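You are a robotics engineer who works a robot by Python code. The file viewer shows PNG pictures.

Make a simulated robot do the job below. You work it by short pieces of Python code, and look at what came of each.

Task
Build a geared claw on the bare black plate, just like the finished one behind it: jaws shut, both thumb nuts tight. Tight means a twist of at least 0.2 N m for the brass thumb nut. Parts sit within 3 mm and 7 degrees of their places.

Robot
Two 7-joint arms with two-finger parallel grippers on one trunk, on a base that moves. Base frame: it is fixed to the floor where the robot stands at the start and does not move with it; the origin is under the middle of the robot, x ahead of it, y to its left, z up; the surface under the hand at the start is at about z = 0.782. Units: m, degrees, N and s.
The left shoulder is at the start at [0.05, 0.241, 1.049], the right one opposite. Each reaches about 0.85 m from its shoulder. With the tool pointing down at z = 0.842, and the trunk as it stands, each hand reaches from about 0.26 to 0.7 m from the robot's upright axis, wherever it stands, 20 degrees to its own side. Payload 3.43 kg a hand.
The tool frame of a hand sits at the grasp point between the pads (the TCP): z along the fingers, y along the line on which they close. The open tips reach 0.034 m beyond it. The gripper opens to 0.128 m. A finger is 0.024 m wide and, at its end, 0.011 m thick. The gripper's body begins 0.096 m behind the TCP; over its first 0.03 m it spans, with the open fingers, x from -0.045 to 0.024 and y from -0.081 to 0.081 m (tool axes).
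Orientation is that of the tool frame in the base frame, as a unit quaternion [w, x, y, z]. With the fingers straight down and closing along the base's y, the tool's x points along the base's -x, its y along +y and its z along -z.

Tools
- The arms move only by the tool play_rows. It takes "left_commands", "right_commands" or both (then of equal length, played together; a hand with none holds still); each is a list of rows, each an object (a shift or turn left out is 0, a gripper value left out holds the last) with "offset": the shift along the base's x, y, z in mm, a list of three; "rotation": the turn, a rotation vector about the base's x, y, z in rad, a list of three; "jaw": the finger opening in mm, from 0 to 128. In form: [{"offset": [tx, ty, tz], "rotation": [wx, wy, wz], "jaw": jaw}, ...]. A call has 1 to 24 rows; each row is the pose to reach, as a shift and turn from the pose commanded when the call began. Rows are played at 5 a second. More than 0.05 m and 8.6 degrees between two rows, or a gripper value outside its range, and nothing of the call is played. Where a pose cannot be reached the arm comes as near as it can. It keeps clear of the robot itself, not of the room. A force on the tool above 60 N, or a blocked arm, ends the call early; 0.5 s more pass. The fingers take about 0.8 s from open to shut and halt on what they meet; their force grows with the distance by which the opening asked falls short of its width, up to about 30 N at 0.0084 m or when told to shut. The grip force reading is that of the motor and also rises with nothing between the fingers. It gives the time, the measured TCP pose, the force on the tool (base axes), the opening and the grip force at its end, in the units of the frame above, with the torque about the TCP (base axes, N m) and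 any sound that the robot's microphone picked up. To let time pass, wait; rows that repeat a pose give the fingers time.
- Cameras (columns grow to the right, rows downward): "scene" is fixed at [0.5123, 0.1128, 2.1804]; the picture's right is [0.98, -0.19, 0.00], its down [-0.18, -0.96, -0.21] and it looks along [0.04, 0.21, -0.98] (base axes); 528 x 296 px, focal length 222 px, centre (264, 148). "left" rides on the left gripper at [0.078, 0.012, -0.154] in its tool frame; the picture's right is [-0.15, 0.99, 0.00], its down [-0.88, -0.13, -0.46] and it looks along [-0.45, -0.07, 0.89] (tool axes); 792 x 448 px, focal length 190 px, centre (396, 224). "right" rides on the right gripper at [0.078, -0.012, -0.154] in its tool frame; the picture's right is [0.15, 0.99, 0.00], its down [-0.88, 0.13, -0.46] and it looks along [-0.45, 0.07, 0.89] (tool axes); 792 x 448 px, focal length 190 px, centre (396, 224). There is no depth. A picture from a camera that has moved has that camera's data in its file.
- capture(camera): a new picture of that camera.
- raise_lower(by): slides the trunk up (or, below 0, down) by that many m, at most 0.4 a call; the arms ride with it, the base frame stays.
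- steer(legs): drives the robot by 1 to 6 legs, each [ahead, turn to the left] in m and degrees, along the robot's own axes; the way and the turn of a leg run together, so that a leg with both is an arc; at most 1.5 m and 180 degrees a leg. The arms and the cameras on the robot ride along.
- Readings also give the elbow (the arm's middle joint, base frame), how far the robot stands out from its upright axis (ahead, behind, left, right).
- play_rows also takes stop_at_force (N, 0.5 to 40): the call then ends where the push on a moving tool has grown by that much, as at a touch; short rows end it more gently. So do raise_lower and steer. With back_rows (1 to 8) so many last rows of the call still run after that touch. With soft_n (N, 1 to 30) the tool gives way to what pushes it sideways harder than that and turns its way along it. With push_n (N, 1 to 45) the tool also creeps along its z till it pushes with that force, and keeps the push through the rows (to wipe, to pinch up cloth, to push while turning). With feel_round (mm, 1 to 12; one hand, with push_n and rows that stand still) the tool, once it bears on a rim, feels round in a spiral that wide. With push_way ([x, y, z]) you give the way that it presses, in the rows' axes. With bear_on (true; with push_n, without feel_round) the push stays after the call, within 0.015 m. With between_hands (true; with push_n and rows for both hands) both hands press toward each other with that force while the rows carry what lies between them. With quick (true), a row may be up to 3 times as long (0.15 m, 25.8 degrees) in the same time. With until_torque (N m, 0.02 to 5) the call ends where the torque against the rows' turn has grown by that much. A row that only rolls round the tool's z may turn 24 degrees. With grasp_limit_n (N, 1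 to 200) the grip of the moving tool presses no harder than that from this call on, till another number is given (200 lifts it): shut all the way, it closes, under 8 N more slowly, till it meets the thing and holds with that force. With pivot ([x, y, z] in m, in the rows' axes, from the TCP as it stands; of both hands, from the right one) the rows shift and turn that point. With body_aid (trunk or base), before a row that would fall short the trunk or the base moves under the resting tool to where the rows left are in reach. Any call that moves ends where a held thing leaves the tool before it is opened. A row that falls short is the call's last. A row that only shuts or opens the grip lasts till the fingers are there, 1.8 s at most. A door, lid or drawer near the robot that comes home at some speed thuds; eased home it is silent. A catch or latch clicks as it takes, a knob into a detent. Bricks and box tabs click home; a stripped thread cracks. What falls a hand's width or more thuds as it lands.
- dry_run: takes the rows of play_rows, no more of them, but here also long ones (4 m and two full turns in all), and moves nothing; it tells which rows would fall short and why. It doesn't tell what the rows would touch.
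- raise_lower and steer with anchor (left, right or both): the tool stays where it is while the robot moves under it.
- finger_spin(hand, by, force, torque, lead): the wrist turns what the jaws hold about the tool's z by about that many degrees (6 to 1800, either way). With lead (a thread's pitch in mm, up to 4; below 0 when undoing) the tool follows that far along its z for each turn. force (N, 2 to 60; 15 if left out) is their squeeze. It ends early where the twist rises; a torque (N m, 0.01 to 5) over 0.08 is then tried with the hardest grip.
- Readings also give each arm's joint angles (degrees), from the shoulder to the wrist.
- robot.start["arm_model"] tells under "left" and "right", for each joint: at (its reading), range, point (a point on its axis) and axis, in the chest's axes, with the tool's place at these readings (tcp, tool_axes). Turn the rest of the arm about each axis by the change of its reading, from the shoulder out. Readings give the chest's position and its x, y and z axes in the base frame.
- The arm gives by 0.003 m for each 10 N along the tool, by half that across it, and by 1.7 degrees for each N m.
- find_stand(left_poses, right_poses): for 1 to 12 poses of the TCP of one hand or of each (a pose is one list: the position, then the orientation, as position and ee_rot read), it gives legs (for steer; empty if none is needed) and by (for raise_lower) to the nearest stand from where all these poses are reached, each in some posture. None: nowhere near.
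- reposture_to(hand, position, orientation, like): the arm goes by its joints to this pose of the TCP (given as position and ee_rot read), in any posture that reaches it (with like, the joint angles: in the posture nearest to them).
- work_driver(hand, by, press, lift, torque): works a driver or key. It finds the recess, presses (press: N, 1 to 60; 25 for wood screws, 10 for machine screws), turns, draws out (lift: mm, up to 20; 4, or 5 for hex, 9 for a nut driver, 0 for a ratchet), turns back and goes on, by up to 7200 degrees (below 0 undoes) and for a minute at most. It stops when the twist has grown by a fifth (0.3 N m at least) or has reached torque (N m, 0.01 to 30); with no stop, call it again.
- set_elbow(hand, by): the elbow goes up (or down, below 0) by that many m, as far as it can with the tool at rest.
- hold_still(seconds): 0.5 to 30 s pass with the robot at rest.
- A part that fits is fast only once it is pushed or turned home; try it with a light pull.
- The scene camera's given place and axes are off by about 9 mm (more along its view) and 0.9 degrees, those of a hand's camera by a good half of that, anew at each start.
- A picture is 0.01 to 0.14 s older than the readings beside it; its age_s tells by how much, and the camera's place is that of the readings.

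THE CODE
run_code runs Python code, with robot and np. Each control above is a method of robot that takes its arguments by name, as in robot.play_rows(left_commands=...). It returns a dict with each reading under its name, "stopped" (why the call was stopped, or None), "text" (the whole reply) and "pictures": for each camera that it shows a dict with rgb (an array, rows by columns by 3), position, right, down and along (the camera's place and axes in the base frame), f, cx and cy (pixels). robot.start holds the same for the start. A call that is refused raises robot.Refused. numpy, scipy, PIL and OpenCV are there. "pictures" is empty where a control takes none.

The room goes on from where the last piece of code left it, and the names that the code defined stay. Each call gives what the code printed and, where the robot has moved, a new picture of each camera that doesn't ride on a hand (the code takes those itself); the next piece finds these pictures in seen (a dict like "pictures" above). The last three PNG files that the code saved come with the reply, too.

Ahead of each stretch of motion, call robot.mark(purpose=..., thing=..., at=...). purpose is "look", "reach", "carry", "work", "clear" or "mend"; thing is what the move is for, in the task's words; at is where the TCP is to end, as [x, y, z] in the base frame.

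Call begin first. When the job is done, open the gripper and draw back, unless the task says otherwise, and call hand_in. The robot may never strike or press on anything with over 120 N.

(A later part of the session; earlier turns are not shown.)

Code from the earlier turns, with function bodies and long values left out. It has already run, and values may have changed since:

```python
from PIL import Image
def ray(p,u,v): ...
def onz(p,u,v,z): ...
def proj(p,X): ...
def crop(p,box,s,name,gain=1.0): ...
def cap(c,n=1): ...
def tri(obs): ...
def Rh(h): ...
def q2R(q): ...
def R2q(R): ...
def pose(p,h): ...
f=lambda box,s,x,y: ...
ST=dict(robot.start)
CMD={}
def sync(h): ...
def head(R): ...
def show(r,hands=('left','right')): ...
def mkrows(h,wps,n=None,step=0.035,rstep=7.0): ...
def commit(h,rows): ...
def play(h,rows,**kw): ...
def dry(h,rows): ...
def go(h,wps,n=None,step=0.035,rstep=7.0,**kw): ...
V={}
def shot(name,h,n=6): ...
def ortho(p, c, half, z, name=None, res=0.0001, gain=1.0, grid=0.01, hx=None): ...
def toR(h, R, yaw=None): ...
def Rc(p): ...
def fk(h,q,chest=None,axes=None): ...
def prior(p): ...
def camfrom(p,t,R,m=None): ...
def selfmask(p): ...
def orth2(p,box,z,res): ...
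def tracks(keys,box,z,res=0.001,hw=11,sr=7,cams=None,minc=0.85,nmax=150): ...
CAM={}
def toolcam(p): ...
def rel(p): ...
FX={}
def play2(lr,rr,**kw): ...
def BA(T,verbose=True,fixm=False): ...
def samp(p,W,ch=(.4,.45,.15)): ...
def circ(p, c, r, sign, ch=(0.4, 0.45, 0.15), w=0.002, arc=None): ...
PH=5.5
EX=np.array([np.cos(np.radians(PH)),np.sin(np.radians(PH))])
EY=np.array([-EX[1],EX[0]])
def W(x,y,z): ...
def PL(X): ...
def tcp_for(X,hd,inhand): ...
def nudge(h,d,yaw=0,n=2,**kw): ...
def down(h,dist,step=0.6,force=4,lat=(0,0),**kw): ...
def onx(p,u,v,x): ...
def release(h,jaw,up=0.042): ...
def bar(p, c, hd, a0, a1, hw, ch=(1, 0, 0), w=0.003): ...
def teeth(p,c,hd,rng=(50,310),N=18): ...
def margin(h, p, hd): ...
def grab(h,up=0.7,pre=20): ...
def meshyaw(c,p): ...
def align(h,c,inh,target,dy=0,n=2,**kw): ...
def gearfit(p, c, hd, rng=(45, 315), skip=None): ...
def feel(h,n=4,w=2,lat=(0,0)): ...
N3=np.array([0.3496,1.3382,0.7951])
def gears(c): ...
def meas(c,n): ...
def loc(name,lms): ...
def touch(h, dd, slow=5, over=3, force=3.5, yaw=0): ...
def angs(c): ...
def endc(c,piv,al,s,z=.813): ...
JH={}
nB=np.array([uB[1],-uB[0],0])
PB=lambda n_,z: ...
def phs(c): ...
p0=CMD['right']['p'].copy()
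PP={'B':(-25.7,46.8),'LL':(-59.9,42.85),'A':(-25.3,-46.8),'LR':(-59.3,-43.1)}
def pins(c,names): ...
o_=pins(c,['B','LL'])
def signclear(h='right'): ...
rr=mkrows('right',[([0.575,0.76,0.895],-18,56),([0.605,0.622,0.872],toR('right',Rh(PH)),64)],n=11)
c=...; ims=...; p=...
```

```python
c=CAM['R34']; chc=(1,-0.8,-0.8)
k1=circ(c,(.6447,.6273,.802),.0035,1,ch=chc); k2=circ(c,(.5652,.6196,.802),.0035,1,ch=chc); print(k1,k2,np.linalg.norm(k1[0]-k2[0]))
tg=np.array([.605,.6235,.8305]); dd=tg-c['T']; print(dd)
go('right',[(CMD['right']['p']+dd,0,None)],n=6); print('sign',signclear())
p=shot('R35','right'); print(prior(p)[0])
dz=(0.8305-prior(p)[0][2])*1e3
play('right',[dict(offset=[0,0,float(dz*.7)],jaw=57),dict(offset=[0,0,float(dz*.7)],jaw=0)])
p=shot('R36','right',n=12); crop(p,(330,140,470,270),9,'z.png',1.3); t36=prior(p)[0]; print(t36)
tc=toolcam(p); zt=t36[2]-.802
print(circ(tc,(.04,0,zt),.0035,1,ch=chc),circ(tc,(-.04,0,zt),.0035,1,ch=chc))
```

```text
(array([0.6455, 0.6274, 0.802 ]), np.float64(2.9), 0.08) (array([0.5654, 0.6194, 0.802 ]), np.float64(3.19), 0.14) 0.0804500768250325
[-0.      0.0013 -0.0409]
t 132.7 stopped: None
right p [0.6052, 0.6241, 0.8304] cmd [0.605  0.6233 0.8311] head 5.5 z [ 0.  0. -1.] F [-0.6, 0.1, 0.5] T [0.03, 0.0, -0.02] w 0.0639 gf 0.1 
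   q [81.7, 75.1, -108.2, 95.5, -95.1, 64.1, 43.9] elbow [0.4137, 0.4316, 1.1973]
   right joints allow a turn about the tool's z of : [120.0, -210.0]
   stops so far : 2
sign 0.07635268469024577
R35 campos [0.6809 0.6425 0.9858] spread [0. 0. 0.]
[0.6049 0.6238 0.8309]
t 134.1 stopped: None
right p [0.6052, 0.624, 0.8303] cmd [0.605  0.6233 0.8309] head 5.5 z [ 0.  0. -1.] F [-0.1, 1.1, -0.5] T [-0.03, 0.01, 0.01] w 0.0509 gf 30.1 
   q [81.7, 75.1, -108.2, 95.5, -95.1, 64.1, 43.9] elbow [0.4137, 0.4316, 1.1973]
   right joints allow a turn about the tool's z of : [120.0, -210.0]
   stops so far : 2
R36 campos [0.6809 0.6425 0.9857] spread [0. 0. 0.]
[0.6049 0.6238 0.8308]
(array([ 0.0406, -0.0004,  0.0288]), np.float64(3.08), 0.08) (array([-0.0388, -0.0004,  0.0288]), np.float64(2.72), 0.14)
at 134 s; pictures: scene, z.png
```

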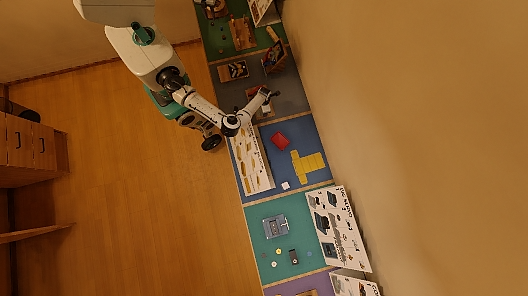

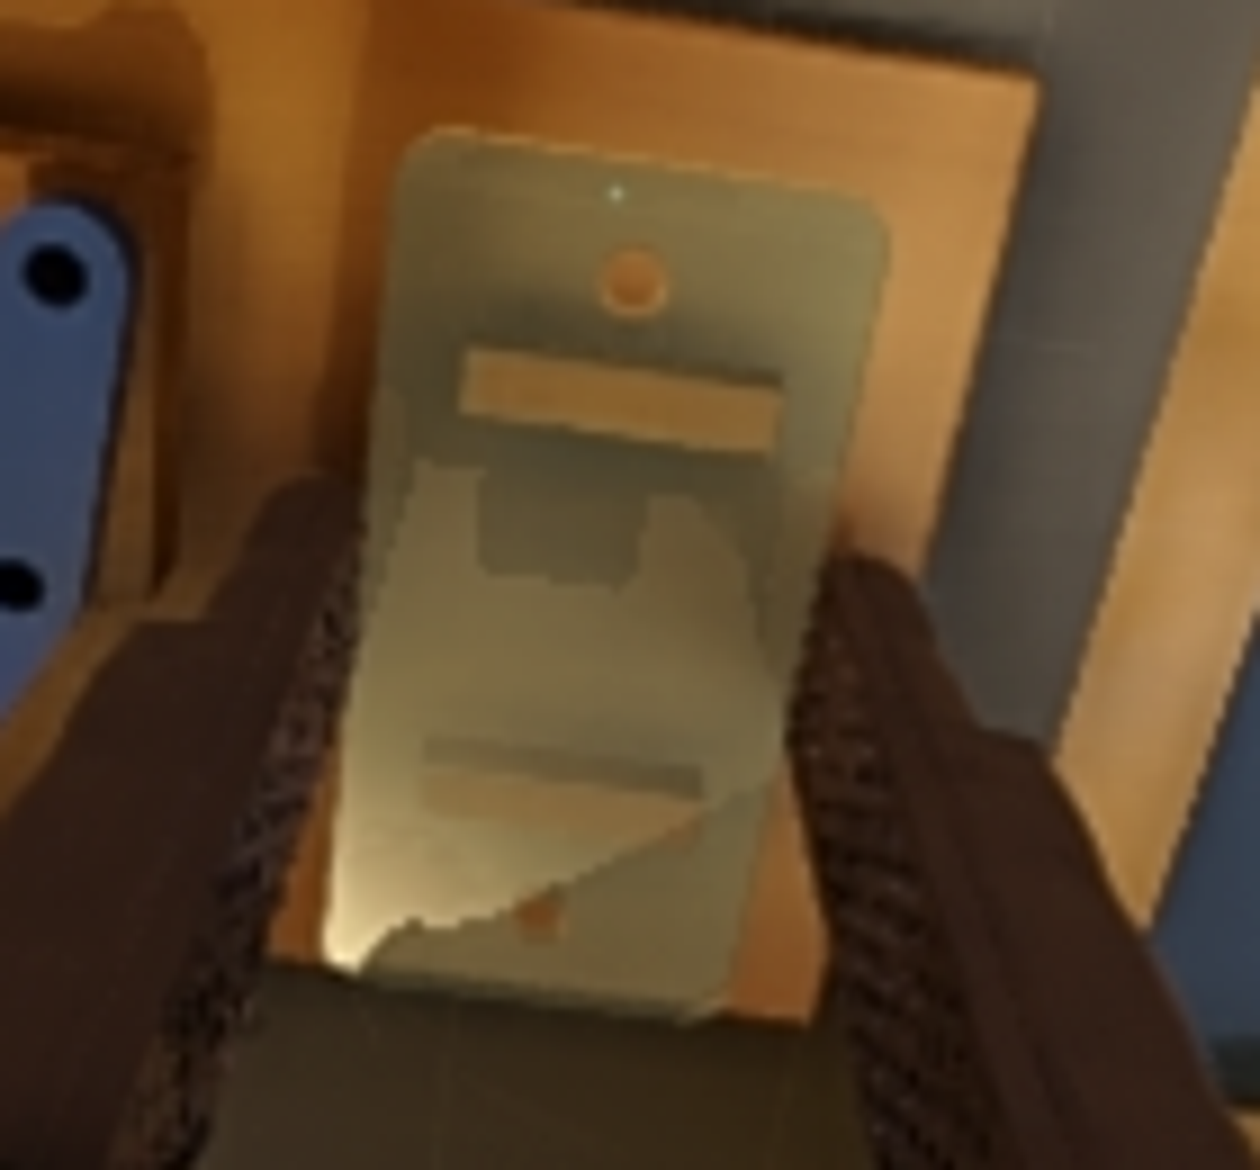

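```python
HC=np.array([.0001,-.0004,.0328]); CT=W(-10.2,0,.833)
tgt=tcp_for(CT+[0,0,.003],PH,HC); print(tgt)
robot.mark(purpose='carry',thing='clear cover',at=[float(tgt[0]),float(tgt[1]),0.849])
p0=CMD['right']['p'].copy()
go('right',[(p0+[0,0.004,0.04],0,None),([0.54,0.79,0.90],0,None),(tgt+[0.001,-0.004,0.015],0,None),(tgt,0,None)],n=16)
p=shot('R37','right',n=12); crop(p,(330,140,470,270),9,'z.png',1.6)
c=loc('R37',['pL','pR']); print((c['T']+c['TR']@HC-CT)*1e3)
ortho(c,(0.483,0.947),0.03,.833,'o.png',gain=1.8,hx=0.06);
```

```text
[0.4829 0.9467 0.8688]
t 137.8 stopped: None
right p [0.4841, 0.9472, 0.8666] cmd [0.4829 0.9467 0.8688] head 5.5 z [ 0.  0. -1.] F [0.3, -0.2, 0.2] T [0.0, -0.03, 0.01] w 0.0509 gf 30.5 
   q [85.9, 28.8, -105.2, 98.0, -96.2, 73.5, 92.5] elbow [0.5029, 0.6637, 1.1956]
   right joints allow a turn about the tool's z of : [80.0, -260.0]
   stops so far : 2
R37 campos [0.5596 0.966  1.0214] spread [0. 0. 0.]
R37 [('pL', array([-0.03, -0.07])), ('pR', array([0.05, 0.05]))] 
  dt [-0.86  0.16  0.21] T [0.4828 0.9472 0.8674] T-cmd [-0.12  0.48 -1.42] head 5.57 [-0.0011 -0.001 ]
[-0.1542  0.443   1.5811]
at 138 s; pictures: scene, z.png, o.png
```

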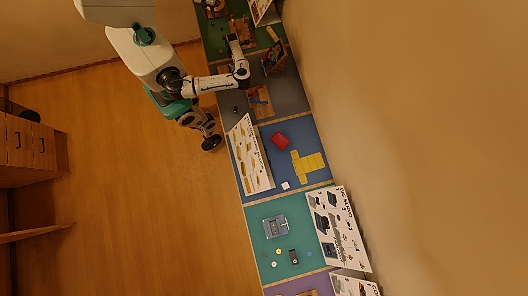

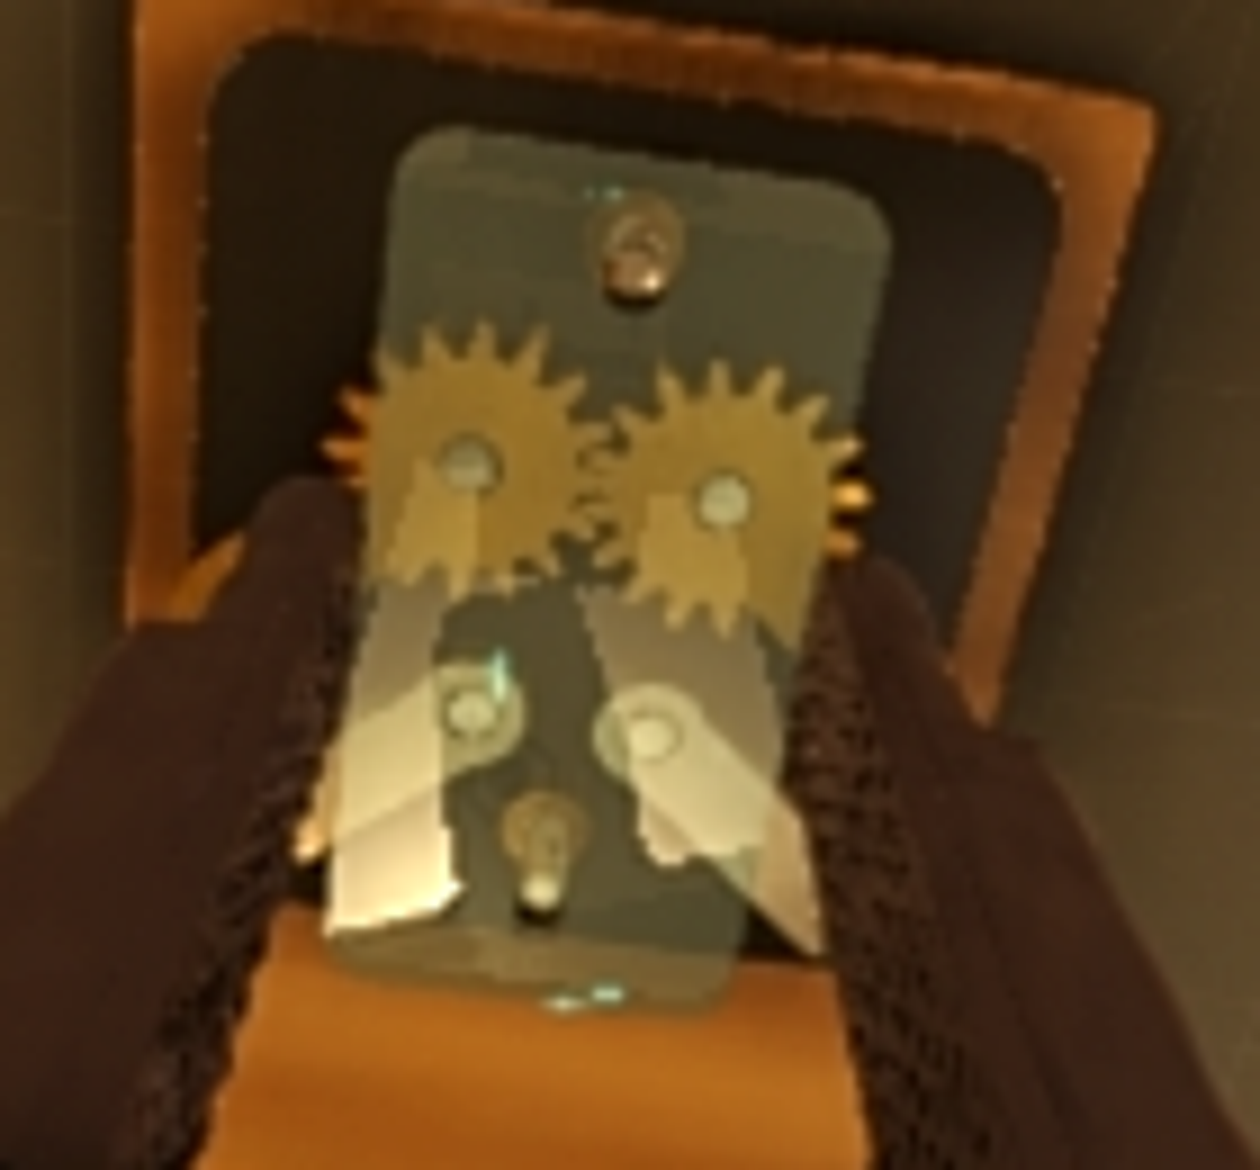

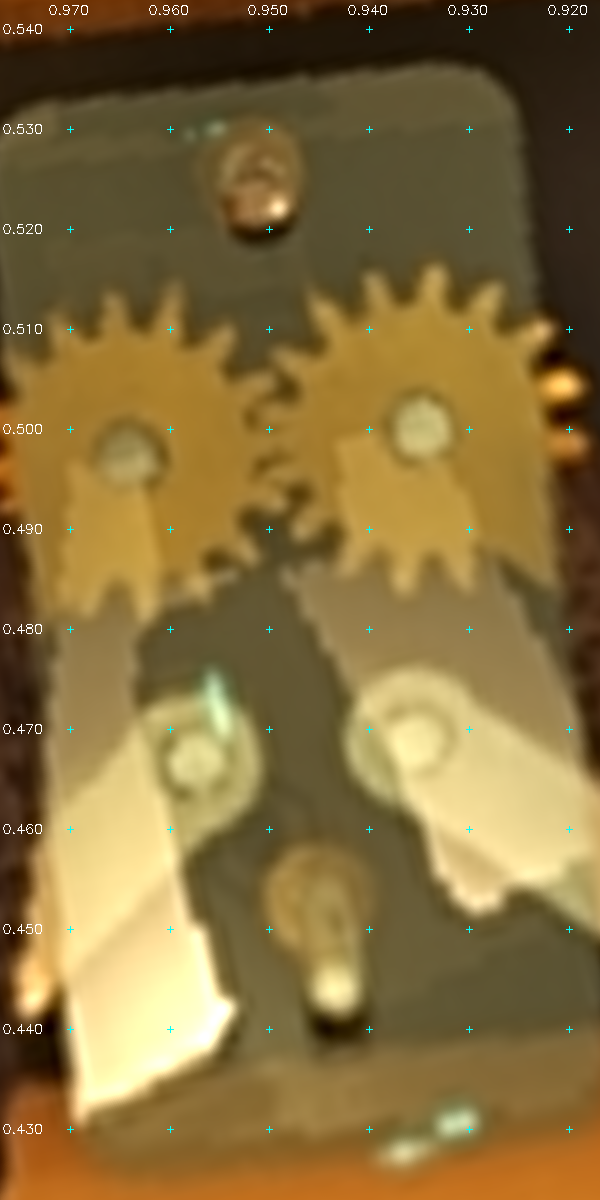

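```python
down('right',23,step=1.0,lat=(0.2,-0.5))
p=shot('R38','right',n=8); crop(p,(330,140,470,270),9,'z.png',1.6)
c=loc('R38',['pL','pR']); print((c['T']+c['TR']@HC-CT)*1e3)
```

```text
t 142.9 stopped: stopped in row 23 (right hand): the force on the tool changed by as much as was asked; the commanded pose now lies on the row's line, as far along as the tool got
right p [0.4844, 0.9454, 0.8481] cmd [0.4831 0.9462 0.8481] head 5.5 z [ 0.  0. -1.] F [-0.1, 1.0, 0.9] T [0.02, -0.04, 0.02] w 0.0509 gf 30.0 
   q [83.8, 28.4, -106.1, 96.8, -98.0, 71.8, 92.3] elbow [0.5013, 0.6641, 1.1788]
   right joints allow a turn about the tool's z of : [80.0, -260.0]
   stops so far : 2
   stopped in row 23 (right hand) : the force on the tool changed by as much as was asked; the commanded pose now lies on the row's line, as far along as the tool got
R38 campos [0.5594 0.9643 1.0033] spread [0. 0. 0.]
R38 [('pL', array([0.62, 0.48])), ('pR', array([-0.12, -0.15]))] 
  dt [-1.11  0.61 -0.11] T [0.4825 0.946  0.8484] T-cmd [-0.56 -0.23  0.26] head 5.51 [ 0.0004 -0.0014]
[ -0.3495  -0.7738 -17.4368]
at 143 s; pictures: scene, z.png
```

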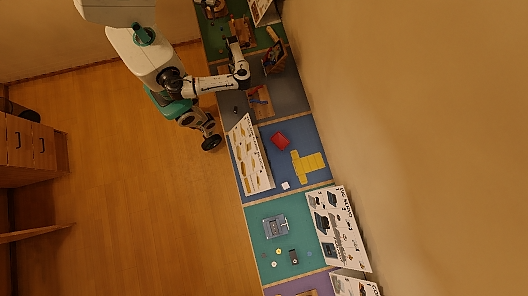

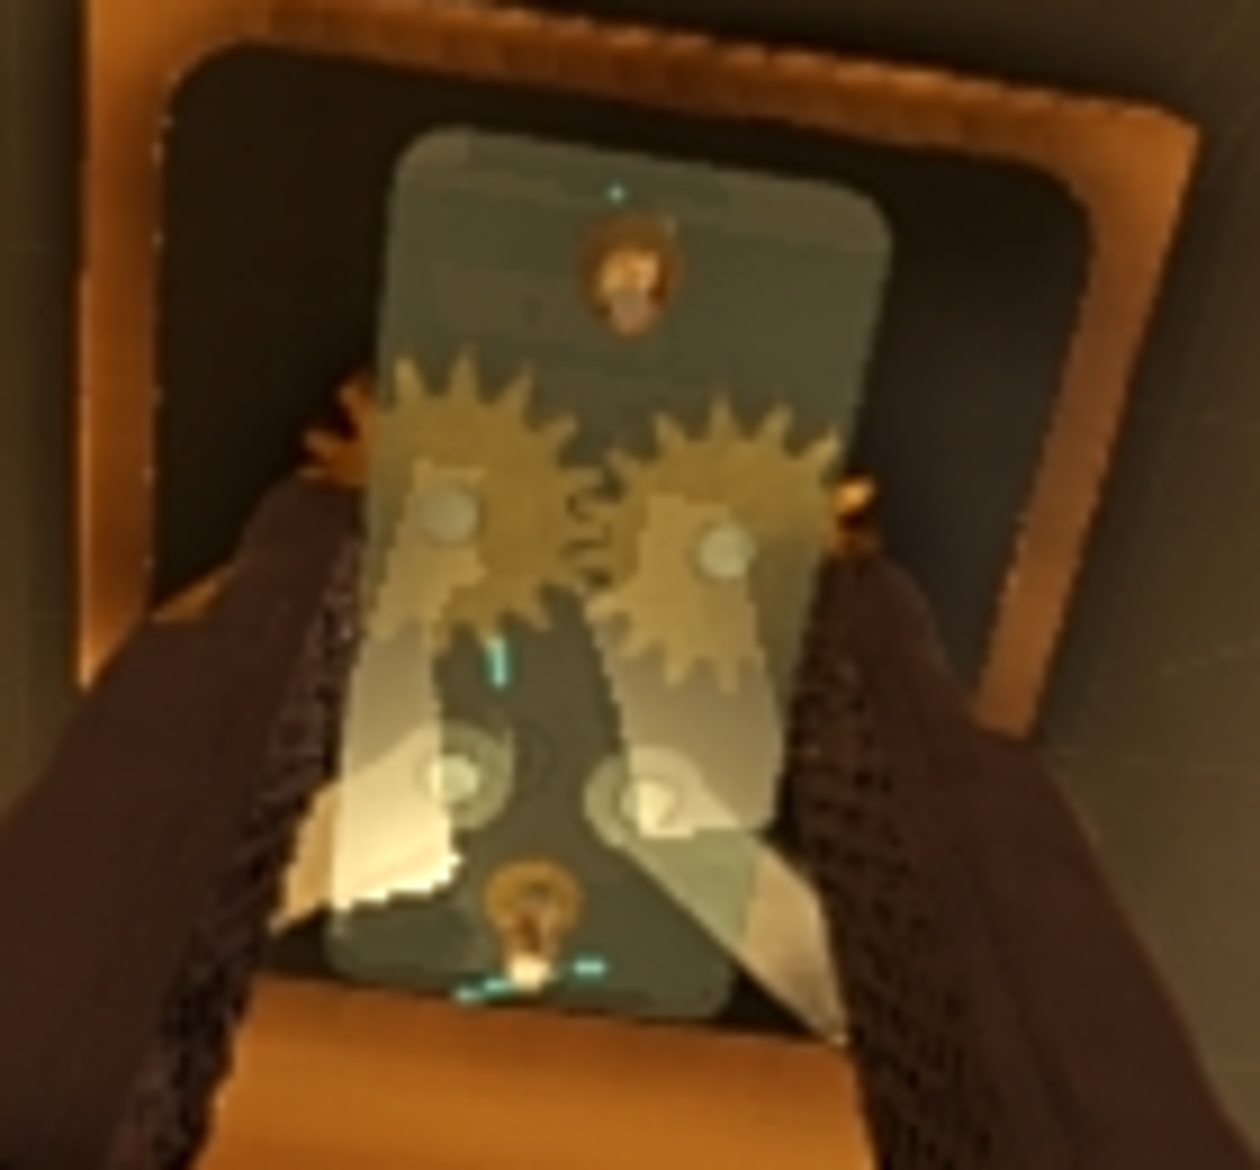

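```python
robot.mark(purpose='clear',thing='clear cover',at=[0.483,0.946,0.89])
release('right',57,0.04)
p=shot('R39','right'); c=loc('R39',['pL','pR']); ortho(c,(0.48,0.945),0.06,.82,'o.png',gain=1.6,hx=0.065)
# check the nut height on the finished claw: draw 13 mm and 21 mm nuts over the pictures
ezf=np.array([-np.sin(np.radians(55))*EX[0],-np.sin(np.radians(55))*EX[1],np.cos(np.radians(55))]); eyf=np.r_[EY,0]; exf=np.cross(eyf,ezf)
pinz=np.mean([FX[k]@ezf for k in('pgR','plR','pgL','plL')]); print('nut top over pin top (mm)',(FX['nNear']@ezf-pinz)*1e3,(FX['nFar']@ezf-pinz)*1e3,' short nut would give',(0.820+.013-.825)*1e3,'tall',(0.820+.021-.825)*1e3)
c=camfrom(V['L14'],*prior(V['L14'])); n3=circ(c,N3,.0135,1,ch=(1,0,0)); n3h=circ(c,N3,.003,-1,ch=(1,0,0)); print(n3,n3h)
print(tri([(c,*proj(c,n3h[0])),(CAM['L6'],*proj(CAM['L6'],circ(CAM['L6'],N3,.003,-1,ch=(1,0,0))[0])),(CAM['R25'],268/8,220+1153/8)]))
c=CAM['R34']; print(bar(c,JH['b2'],154,.008,.02,.007,ch=(-.5,0,1)),bar(CAM['R12'],JH['b2'],154,.012,.045,.007,ch=(-.5,0,1)))
```

```text
t 145.0 stopped: None
right p [0.4828, 0.946, 0.8876] cmd [0.4831 0.9462 0.8881] head 5.5 z [ 0.  0. -1.] F [0.4, 0.4, 0.0] T [-0.02, 0.0, -0.03] w 0.057 gf 0.0 
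   q [87.5, 29.8, -103.6, 99.8, -94.8, 75.7, 92.7] elbow [0.5041, 0.6529, 1.1969]
   right joints allow a turn about the tool's z of : [80.0, -260.0]
   stops so far : 2
R39 campos [0.5591 0.965  1.0427] spread [0. 0. 0.]
R39 [('pL', array([ 0.03, -0.01])), ('pR', array([-0.02,  0.03]))] 
  dt [-0.62 -0.38  0.12] T [0.4821 0.9455 0.8881] T-cmd [-1.01 -0.7   0.04] head 5.46 [0.     0.0001]
nut top over pin top (mm) 10.46747042207978 10.251681300489313  short nut would give 8.000000000000007 tall 16.000000000000014
(array([0.3496, 1.3373, 0.7951]), np.float64(13.28), 0.14) (array([0.3496, 1.3373, 0.7951]), np.float64(2.58), 0.08)
(array([0.3494, 1.3378, 0.7967]), [array([-0.3,  0.1]), array([0.1, 0.4]), array([-0.3, -0.1])])
{'hd_via_centre': np.float64(151.28), 'hd_edges': np.float64(154.18), 'width': np.float64(14.72)} {'hd_via_centre': np.float64(154.22), 'hd_edges': np.float64(154.13), 'width': np.float64(14.91)}
at 145 s; pictures: scene, o.png
```

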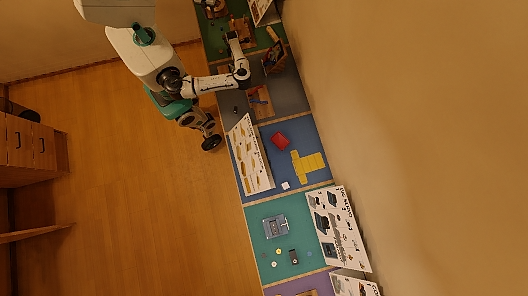

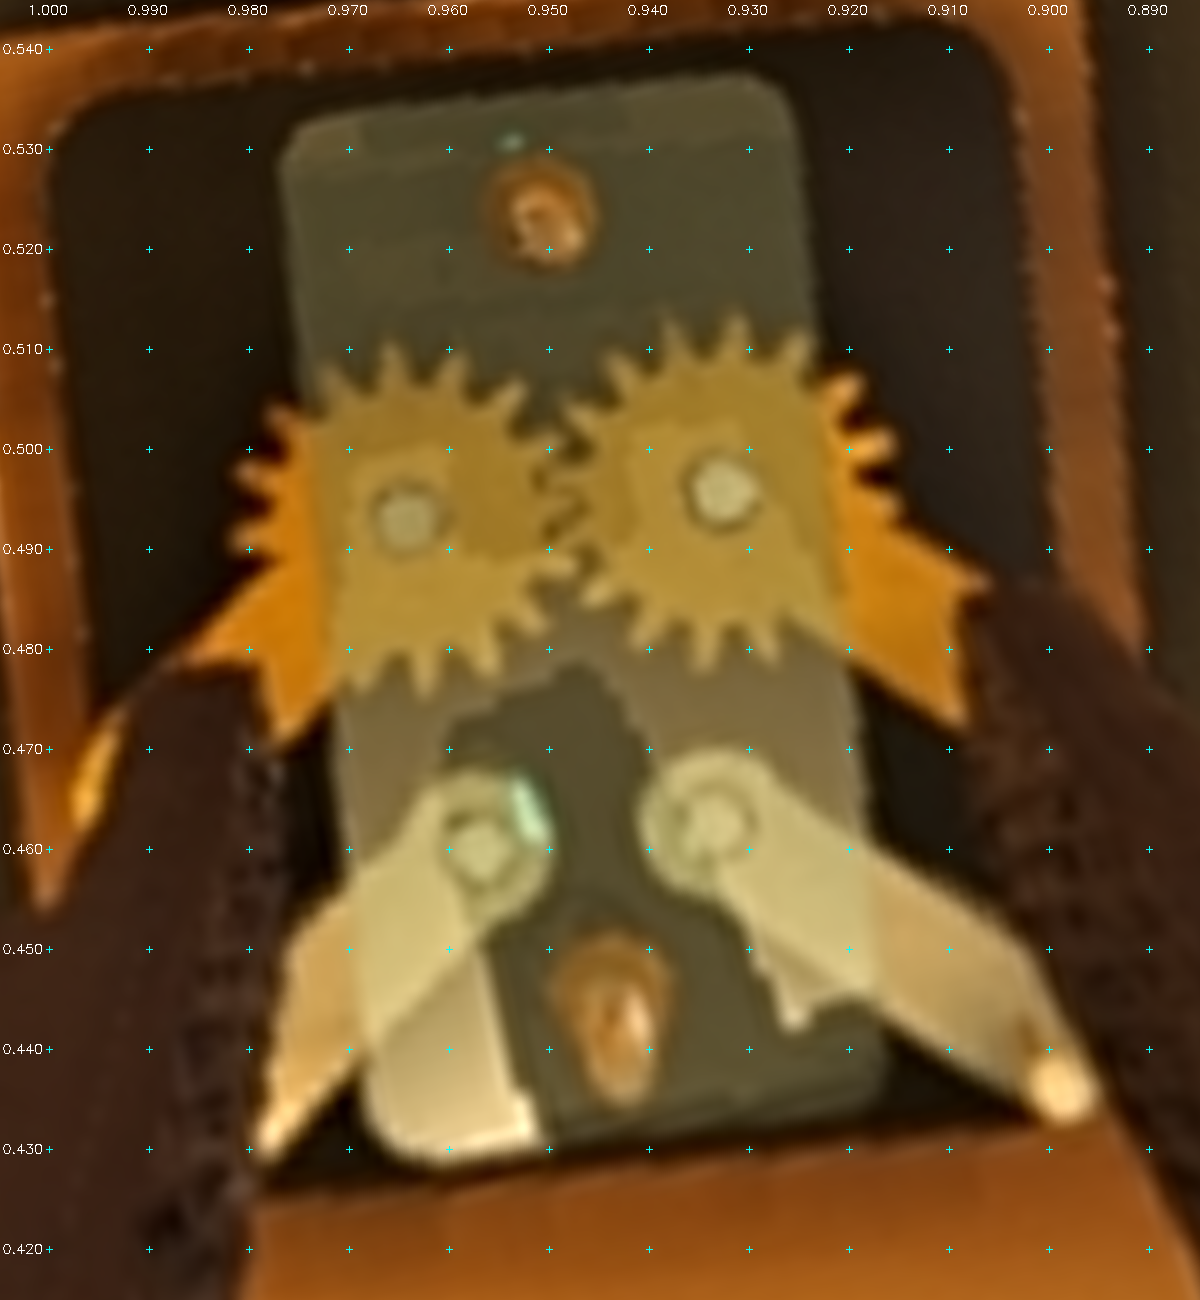

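```python
hdJb=-25.8; gb=tcp_for(JH['b2'],hdJb,(.036,0,0)); print(gb)
N3=np.array([0.3498,1.3377,0.796])
robot.mark(purpose='reach',thing='brass thumb nut (left hand) and blue jaw (right hand)',at=[0.35,1.338,0.819])
t14=prior(V['L14'])[0]
rr=mkrows('right',[([0.52,0.84,0.895],-14,45),([gb[0],gb[1],0.868],toR('right',Rh(hdJb)),30)],n=11)
lr=mkrows('left',[(CMD['left']['p']+np.r_[N3[:2],.819]-t14,0,None)],n=11)
t=robot.dry_run(left_commands=lr,right_commands=rr)['text']; print(t)
if t.startswith('every row'):
    play2(lr,rr); print('sign',signclear())
    p=shot('R40','right'); crop(p,(330,110,470,250),8,'z2.png',1.3)
    p=shot('L15','left'); crop(p,(340,150,450,250),10,'z.png',1.6)
    t15=prior(p)[0]; tc=toolcam(p); print(t15,circ(tc,(0,0,t15[2]-.796),.0135,1,ch=(1,0,0)),circ(tc,(0,0,t15[2]-.796),.0026,-1,ch=(1,0,0)))
```

```text
[0.5668 0.7009 0.8104]
every row is in reach
t 147.6 stopped: None
left p [0.3485, 1.3378, 0.818] cmd [0.35   1.3365 0.8188] head 69.1 z [-0.0006  0.0044 -1.    ] F [-0.5, 0.0, 0.3] T [0.01, 0.0, 0.01] w 0.0429 gf 0.1 
   q [74.8, 46.9, -96.8, 82.6, 81.3, -71.1, -100.6] elbow [0.0651, 1.364, 1.1537]
right p [0.5666, 0.6999, 0.8669] cmd [0.5668 0.7009 0.868 ] head -26.0 z [-0.001   0.0043 -1.    ] F [0.1, -0.2, -1.3] T [0.0, 0.0, -0.02] w 0.0295 gf 0.0 
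   q [86.0, 71.0, -106.4, 107.6, -97.5, 71.0, 91.5] elbow [0.429, 0.4487, 1.1997]
   left joints allow a turn about the tool's z of : [70.0, -270.0]
   right joints allow a turn about the tool's z of : [80.0, -260.0]
   stops so far : 2
sign 0.11044098420363029
R40 campos [0.6407 0.675  1.0215] spread [0. 0. 0.]
L15 campos [0.387  1.4056 0.9727] spread [0. 0. 0.]
[0.3488 1.3374 0.8181] (array([-0.0003,  0.0005,  0.0221]), np.float64(13.24), 0.14) (array([-0.0003,  0.0004,  0.0221]), np.float64(2.7), 0.09)
at 148 s; pictures: scene, z2.png, z.png
```

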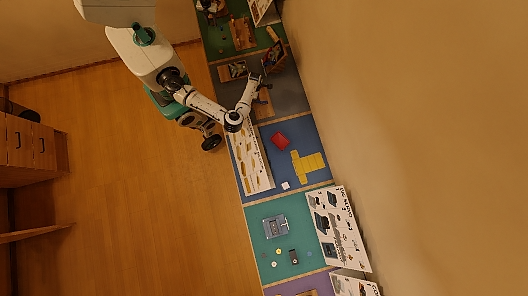

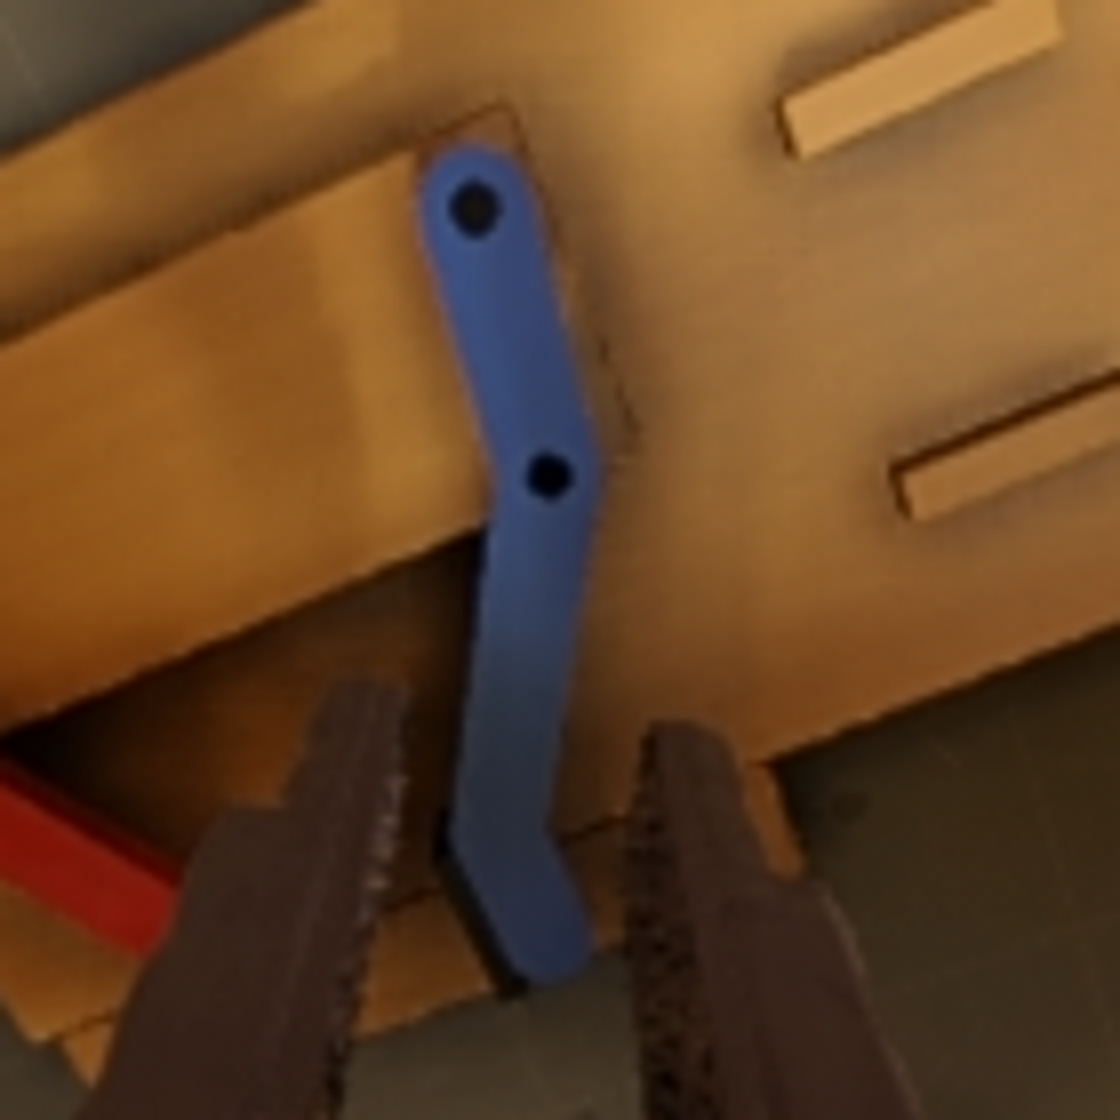

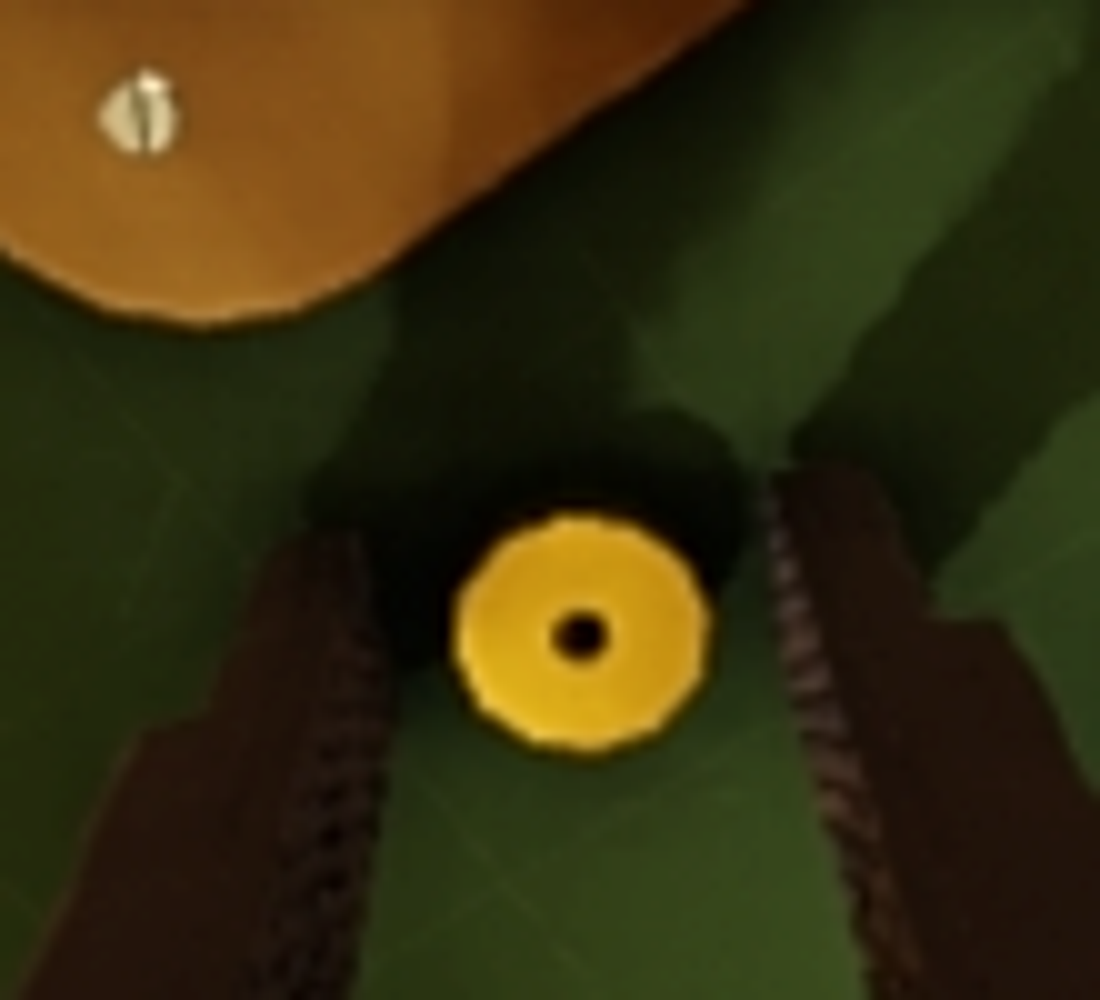

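```python
for n,X in (('sN',W(-50.2,0,.833)),('sF',W(29.8,0,.833))):
    obs=[]
    for k in (['R14','R15','R16','R17','L12','L13','R33','R21','R23'] if n=='sN' else ['R14','R16','R21','R23','R24','R27','R29','L11','L12']):
        m=circ(CAM[k],X,.0025,1,ch=(-.3,0,1),w=.0015); obs.append((CAM[k],*proj(CAM[k],m[0])))
    t=tri(obs); print(n,PL(t[0]),t[0][2],np.ravel(t[1]))
grab('left',0.7,32)
p=shot('L16','left'); t16=prior(p)[0]; tc=toolcam(p); zt=t16[2]-.796; hn=circ(tc,(0,0,zt),.0026,-1,ch=(1,0,0)); print(t16,hn)
HN=np.r_[hn[0][:2],t16[2]-.7815]
SF=W(29.8,0,.834); tgt=tcp_for(SF+[0,0,.003],140,HN); print(tgt)
robot.mark(purpose='carry',thing='brass thumb nut',at=[float(x) for x in tgt])
p0=CMD['left']['p'].copy(); R_=toR('left',Rh(140))
lr=mkrows('left',[(p0+[0,-0.008,0.05],2,None),([0.40,1.15,0.91],32,None),(tgt+[-0.004,0.005,0.018],R_,None),(tgt,R_,None)],n=19)
if dry('left',lr).startswith('every'):
    play('left',lr)
    p=shot('L17','left',n=10); crop(p,(330,130,460,250),9,'z.png',2.0)
    print(circ(toolcam(p),(0,0,zt),.0026,-1,ch=(1,0,0)))
    c=loc('L17',['pL','pR']); print((c['T']+c['TR']@HN-SF)*1e3); pins(c,['B','LL','LR'])
```

```text
sN [-50.1017  -0.0748] 0.8319583330075833 [ 0.2  0.1  0.5 -0.2 -0.1 -0.1 -0.1 -0.1 -0.1  0.1 -0.5 -0.1 -0.1  0.1 -0.  -0.2 -0.3 -0.3]
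sF [30.2649 -0.0577] 0.8292841662642675 [-0.9  0.4 -0.3  0.5 -0.2 -0.4  0.   0.2  0.5 -0.3 -0.2 -0.2 -0.2 -0.1  0.3  0.3  0.6  0.6]
t 148.5 stopped: None
left p [0.3488, 1.3378, 0.8187] cmd [0.35   1.3365 0.8195] head 69.1 z [-0.0006  0.0044 -1.    ] F [1.0, -0.8, -0.3] T [0.02, 0.01, 0.01] w 0.024 gf 30.4 
   q [74.9, 47.0, -96.7, 82.7, 81.3, -71.2, -100.5] elbow [0.0651, 1.364, 1.1537]
   left joints allow a turn about the tool's z of : [70.0, -270.0]
   stops so far : 2
L16 campos [0.3869 1.4058 0.9737] spread [0. 0. 0.]
[0.3489 1.3376 0.8191] (array([-0.0002,  0.0001,  0.0231]), np.float64(2.73), 0.04)
[0.5225 0.951  0.8746]
dry: every row is in reach
t 152.7 stopped: None
left p [0.5208, 0.9514, 0.876] cmd [0.5225 0.951  0.8746] head 139.1 z [-0.0005  0.0044 -1.    ] F [0.4, 0.0, -0.7] T [0.02, -0.02, -0.01] w 0.024 gf 30.1 
   q [77.1, -16.0, -91.7, 48.2, 79.3, -83.4, -3.4] elbow [0.2731, 1.1179, 1.1513]
   left joints allow a turn about the tool's z of : [160.0, -170.0]
   stops so far : 2
L17 campos [0.4703 1.0101 1.0297] spread [0. 0. 0.]
(array([-0.0004,  0.0001,  0.0231]), np.float64(2.9), 0.12)
L17 [('pL', array([-0.1 ,  0.09])), ('pR', array([ 0.1 , -0.08]))] 
  dt [-0.69  0.36 -0.23] T [0.5203 0.9514 0.8753] T-cmd [-2.2   0.41  0.68] head 139.09 [-0.0005  0.0047]
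[-2.2197  0.5765  3.6761]
B pin [-25.92  46.56] (np.float64(2.39), 0.18) end [-25.61  46.48] (np.float64(6.79), 0.1)
LL pin [-59.61  42.82] (np.float64(2.13), 0.11) end [-59.53  42.61] (np.float64(7.01), 0.13)
LR pin [-58.98 -43.07] (np.float64(2.37), 0.06) end [-59.26 -44.04] (np.float64(6.69), 0.48)
at 153 s; pictures: scene, z.png
```

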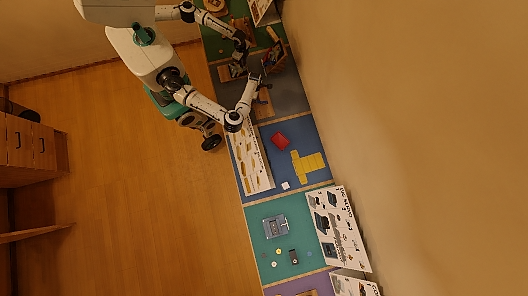

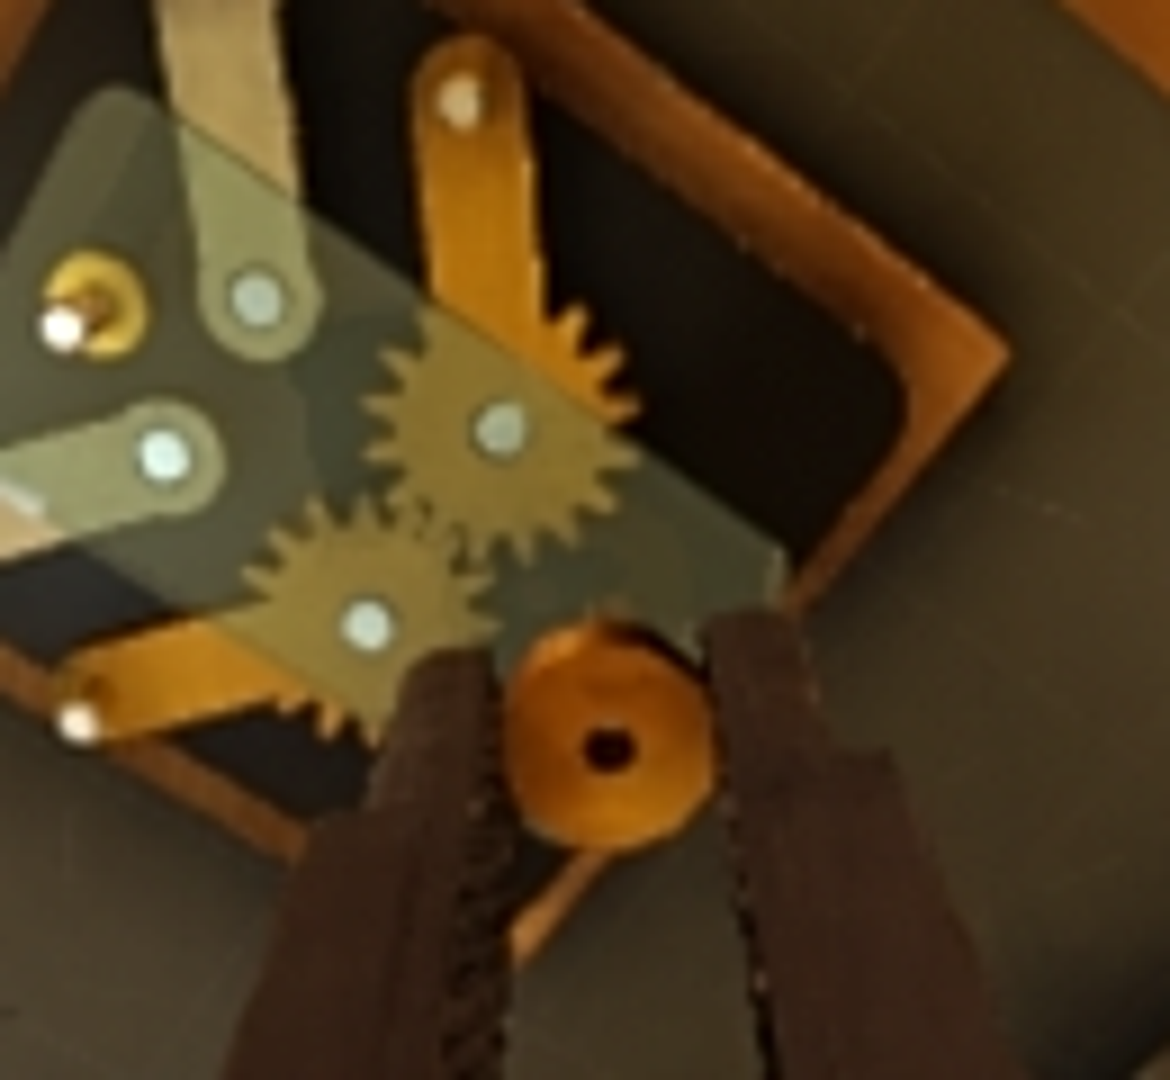

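```python
SF=W(29.85,0,.832); HN=np.array([-.0003,.0001,.0376])
d=(SF+[0,0,.002]-(c['T']+Rh(139.1)@HN))*1e3; print(d)
rows=[dict(offset=[float(x*s) for x in d*[.85,.85,1]],rotation=[-.0045*s,0,0]) for s in (.5,1)]
r=robot.play_rows(left_commands=rows); CMD['left']['p']+=np.array(rows[-1]['offset'])/1e3; CMD['left']['R']=Rh(139.2); show(r,('left',))
p=shot('L18','left',n=10); c=loc('L18',['pL','pR']); d=(c['T']+c['TR']@HN-SF)*1e3; print(d)
if np.linalg.norm(d[:2])<1.2:
    down('left',9,step=0.6,lat=-d[:2],force=4)
    p=shot('L19','left',n=10); c=loc('L19',['pL','pR']); d=(c['T']+c['TR']@HN-SF)*1e3; print(d)
crop(p,(330,130,460,250),9,'z.png',2.0)
```

```text
[ 2.2081 -0.3645 -3.6882]
t 153.4 stopped: None
left p [0.5232, 0.9512, 0.8719] cmd [0.5244 0.9507 0.8709] head 138.9 z [-0.0014 -0.0037 -1.    ] F [0.7, 0.8, -0.8] T [0.0, 0.03, 0.01] w 0.024 gf 29.6 
   q [76.7, -16.5, -91.5, 46.5, 79.5, -82.9, -4.6] elbow [0.2733, 1.1133, 1.1521]
   left joints allow a turn about the tool's z of : [160.0, -170.0]
   stops so far : 2
L18 campos [0.4732 1.0111 1.026 ] spread [0. 0. 0.]
L18 [('pL', array([0.01, 0.03])), ('pR', array([ 0.01, -0.04]))] 
  dt [-0.91  0.36 -0.16] T [0.5226 0.9511 0.8718] T-cmd [-1.78  0.42  0.9 ] head 138.94 [-0.0022 -0.0043]
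[ 0.0084 -0.098   2.2253]
t 156.6 stopped: None
left p [0.5243, 0.9517, 0.8643] cmd [0.5244 0.9508 0.8619] head 138.9 z [-0.0014 -0.0037 -1.    ] F [0.6, 1.1, 0.7] T [0.03, 0.04, -0.01] w 0.024 gf 30.6 
   q [75.8, -16.9, -91.8, 45.3, 78.9, -82.1, -5.2] elbow [0.2738, 1.1101, 1.1444]
   left joints allow a turn about the tool's z of : [160.0, -160.0]
   stops so far : 2
L19 campos [0.474  1.0131 1.0168] spread [0. 0. 0.]
L19 [('pL', array([0.02, 0.09])), ('pR', array([ 0.01, -0.09]))] 
  dt [-1.36 -0.36 -0.23] T [0.5232 0.9517 0.8633] T-cmd [-1.2   0.82  1.39] head 139.00 [-0.0016 -0.0029]
[ 0.5947  0.4604 -6.2875]
at 157 s; pictures: scene, z.png
```

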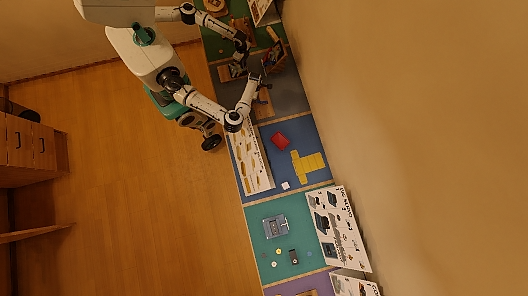

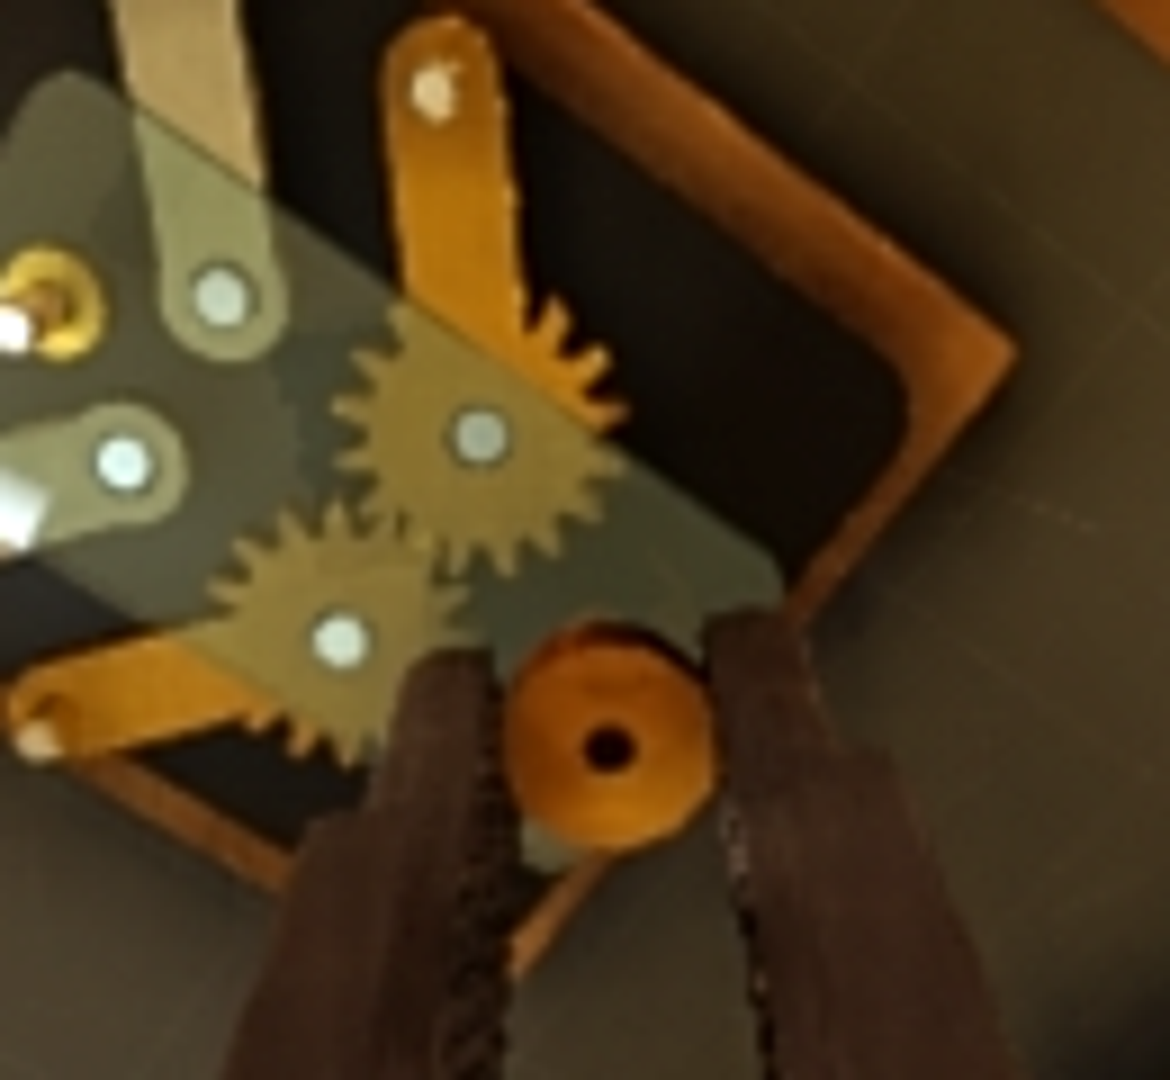

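```python
down('left',7,step=0.6,lat=(-.4,-.3),force=4)
p=shot('L20','left',n=10); c=loc('L20',['pL','pR']); d=(c['T']+c['TR']@HN-SF)*1e3; print(d)
```

```text
t 158.8 stopped: stopped in row 8 (left hand): the force on the tool changed by as much as was asked; the commanded pose now lies on the row's line, as far along as the tool got
left p [0.5221, 0.9505, 0.8603] cmd [0.524  0.9505 0.8603] head 139.0 z [-0.0047 -0.0068 -1.    ] F [-0.1, 0.3, 1.3] T [-0.03, 0.01, -0.01] w 0.0233 gf 29.5 
   q [76.8, -17.0, -94.4, 45.2, 81.7, -80.7, -5.1] elbow [0.2747, 1.1065, 1.1513]
   left joints allow a turn about the tool's z of : [160.0, -130.0]
   stops so far : 2
   stopped in row 8 (left hand) : the force on the tool changed by as much as was asked; the commanded pose now lies on the row's line, as far along as the tool got
L20 campos [0.4736 1.0121 1.0149] spread [0. 0. 0.]
L20 [('pL', array([ 0.  , -0.02])), ('pR', array([0.01, 0.01]))] 
  dt [-0.61  0.31 -0.04] T [0.5227 0.9512 0.8607] T-cmd [-1.25  0.64  0.44] head 139.04 [-0.0033 -0.0058]
[ 0.083  -0.1272 -8.8596]
at 159 s; pictures: scene
```

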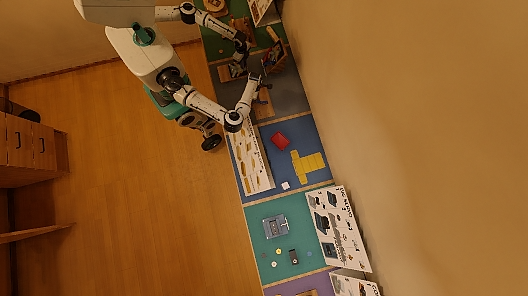

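```python
robot.mark(purpose='work',thing='far brass thumb nut',at=[0.523,0.951,0.857])
r=robot.finger_spin(hand='left',by=1800,torque=0.3,lead=0.9); show(r,('left',)); print(r['text'][-700:])
CMD['left']['p']=np.array(ST['left_position']); CMD['left']['R']=q2R(ST['left_ee_rot']); CMD['left']['jaw']=ST['left_gripper_width']*1e3
p=shot('L21','left',n=10); crop(p,(330,130,460,250),9,'z.png',2.0); print(prior(p)[0])
```

```text
t 184.0 stopped: the arm has no room for the strokes
left p [0.5234, 0.9517, 0.8603] cmd [0.524  0.9505 0.8603] head -24.2 z [-0.0113  0.0045 -0.9999] F [-0.3, -0.2, 0.8] T [0.0, 0.0, 0.04] w 0.0244 gf 13.3 
   q [70.1, -18.0, -80.9, 44.2, 66.0, -87.5, -170.4] elbow [0.2678, 1.0989, 1.1231]
   stops so far : 2
   fingers rolled : 335.0
   strokes : 6
 -87.5, -170.4]
left_elbow: [0.2678, 1.0989, 1.1231]
right_position: [0.5661, 0.6999, 0.8668]
right_ee_rot: [-0.002, 0.974, -0.225, 0.0]
right_ft_force: [0.2, 0.1, 0.3]
right_torque: [0.03, -0.01, 0.01]
right_gripper_width: 0.0295
right_gripper_force: 0.1
right_joint angles: [86.0, 71.0, -106.4, 107.7, -97.6, 71.1, 91.6]
right_elbow: [0.4323, 0.4498, 1.2034]
trunk travel left (down, up): [-0.387, 0.014]
robot x, y, heading: [0.0392, 0.839, 27.5]
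stands out: [0.548, 0.28, 0.305, 0.593]
chest position: [0.039, 0.8395, 1.2164]
chest axes: [[0.8876, 0.4607, 0.0], [-0.4607, 0.8876, 0.0], [0.0, 0.0, 1.0]]
stops so far: 2
fingers rolled: 335.0
strokes: 6
stopped: the arm has no room for the strokes
L21 campos [0.5896 0.9093 1.0142] spread [0. 0. 0.]
[0.5227 0.9516 0.8604]
at 184 s; pictures: scene, z.png
```

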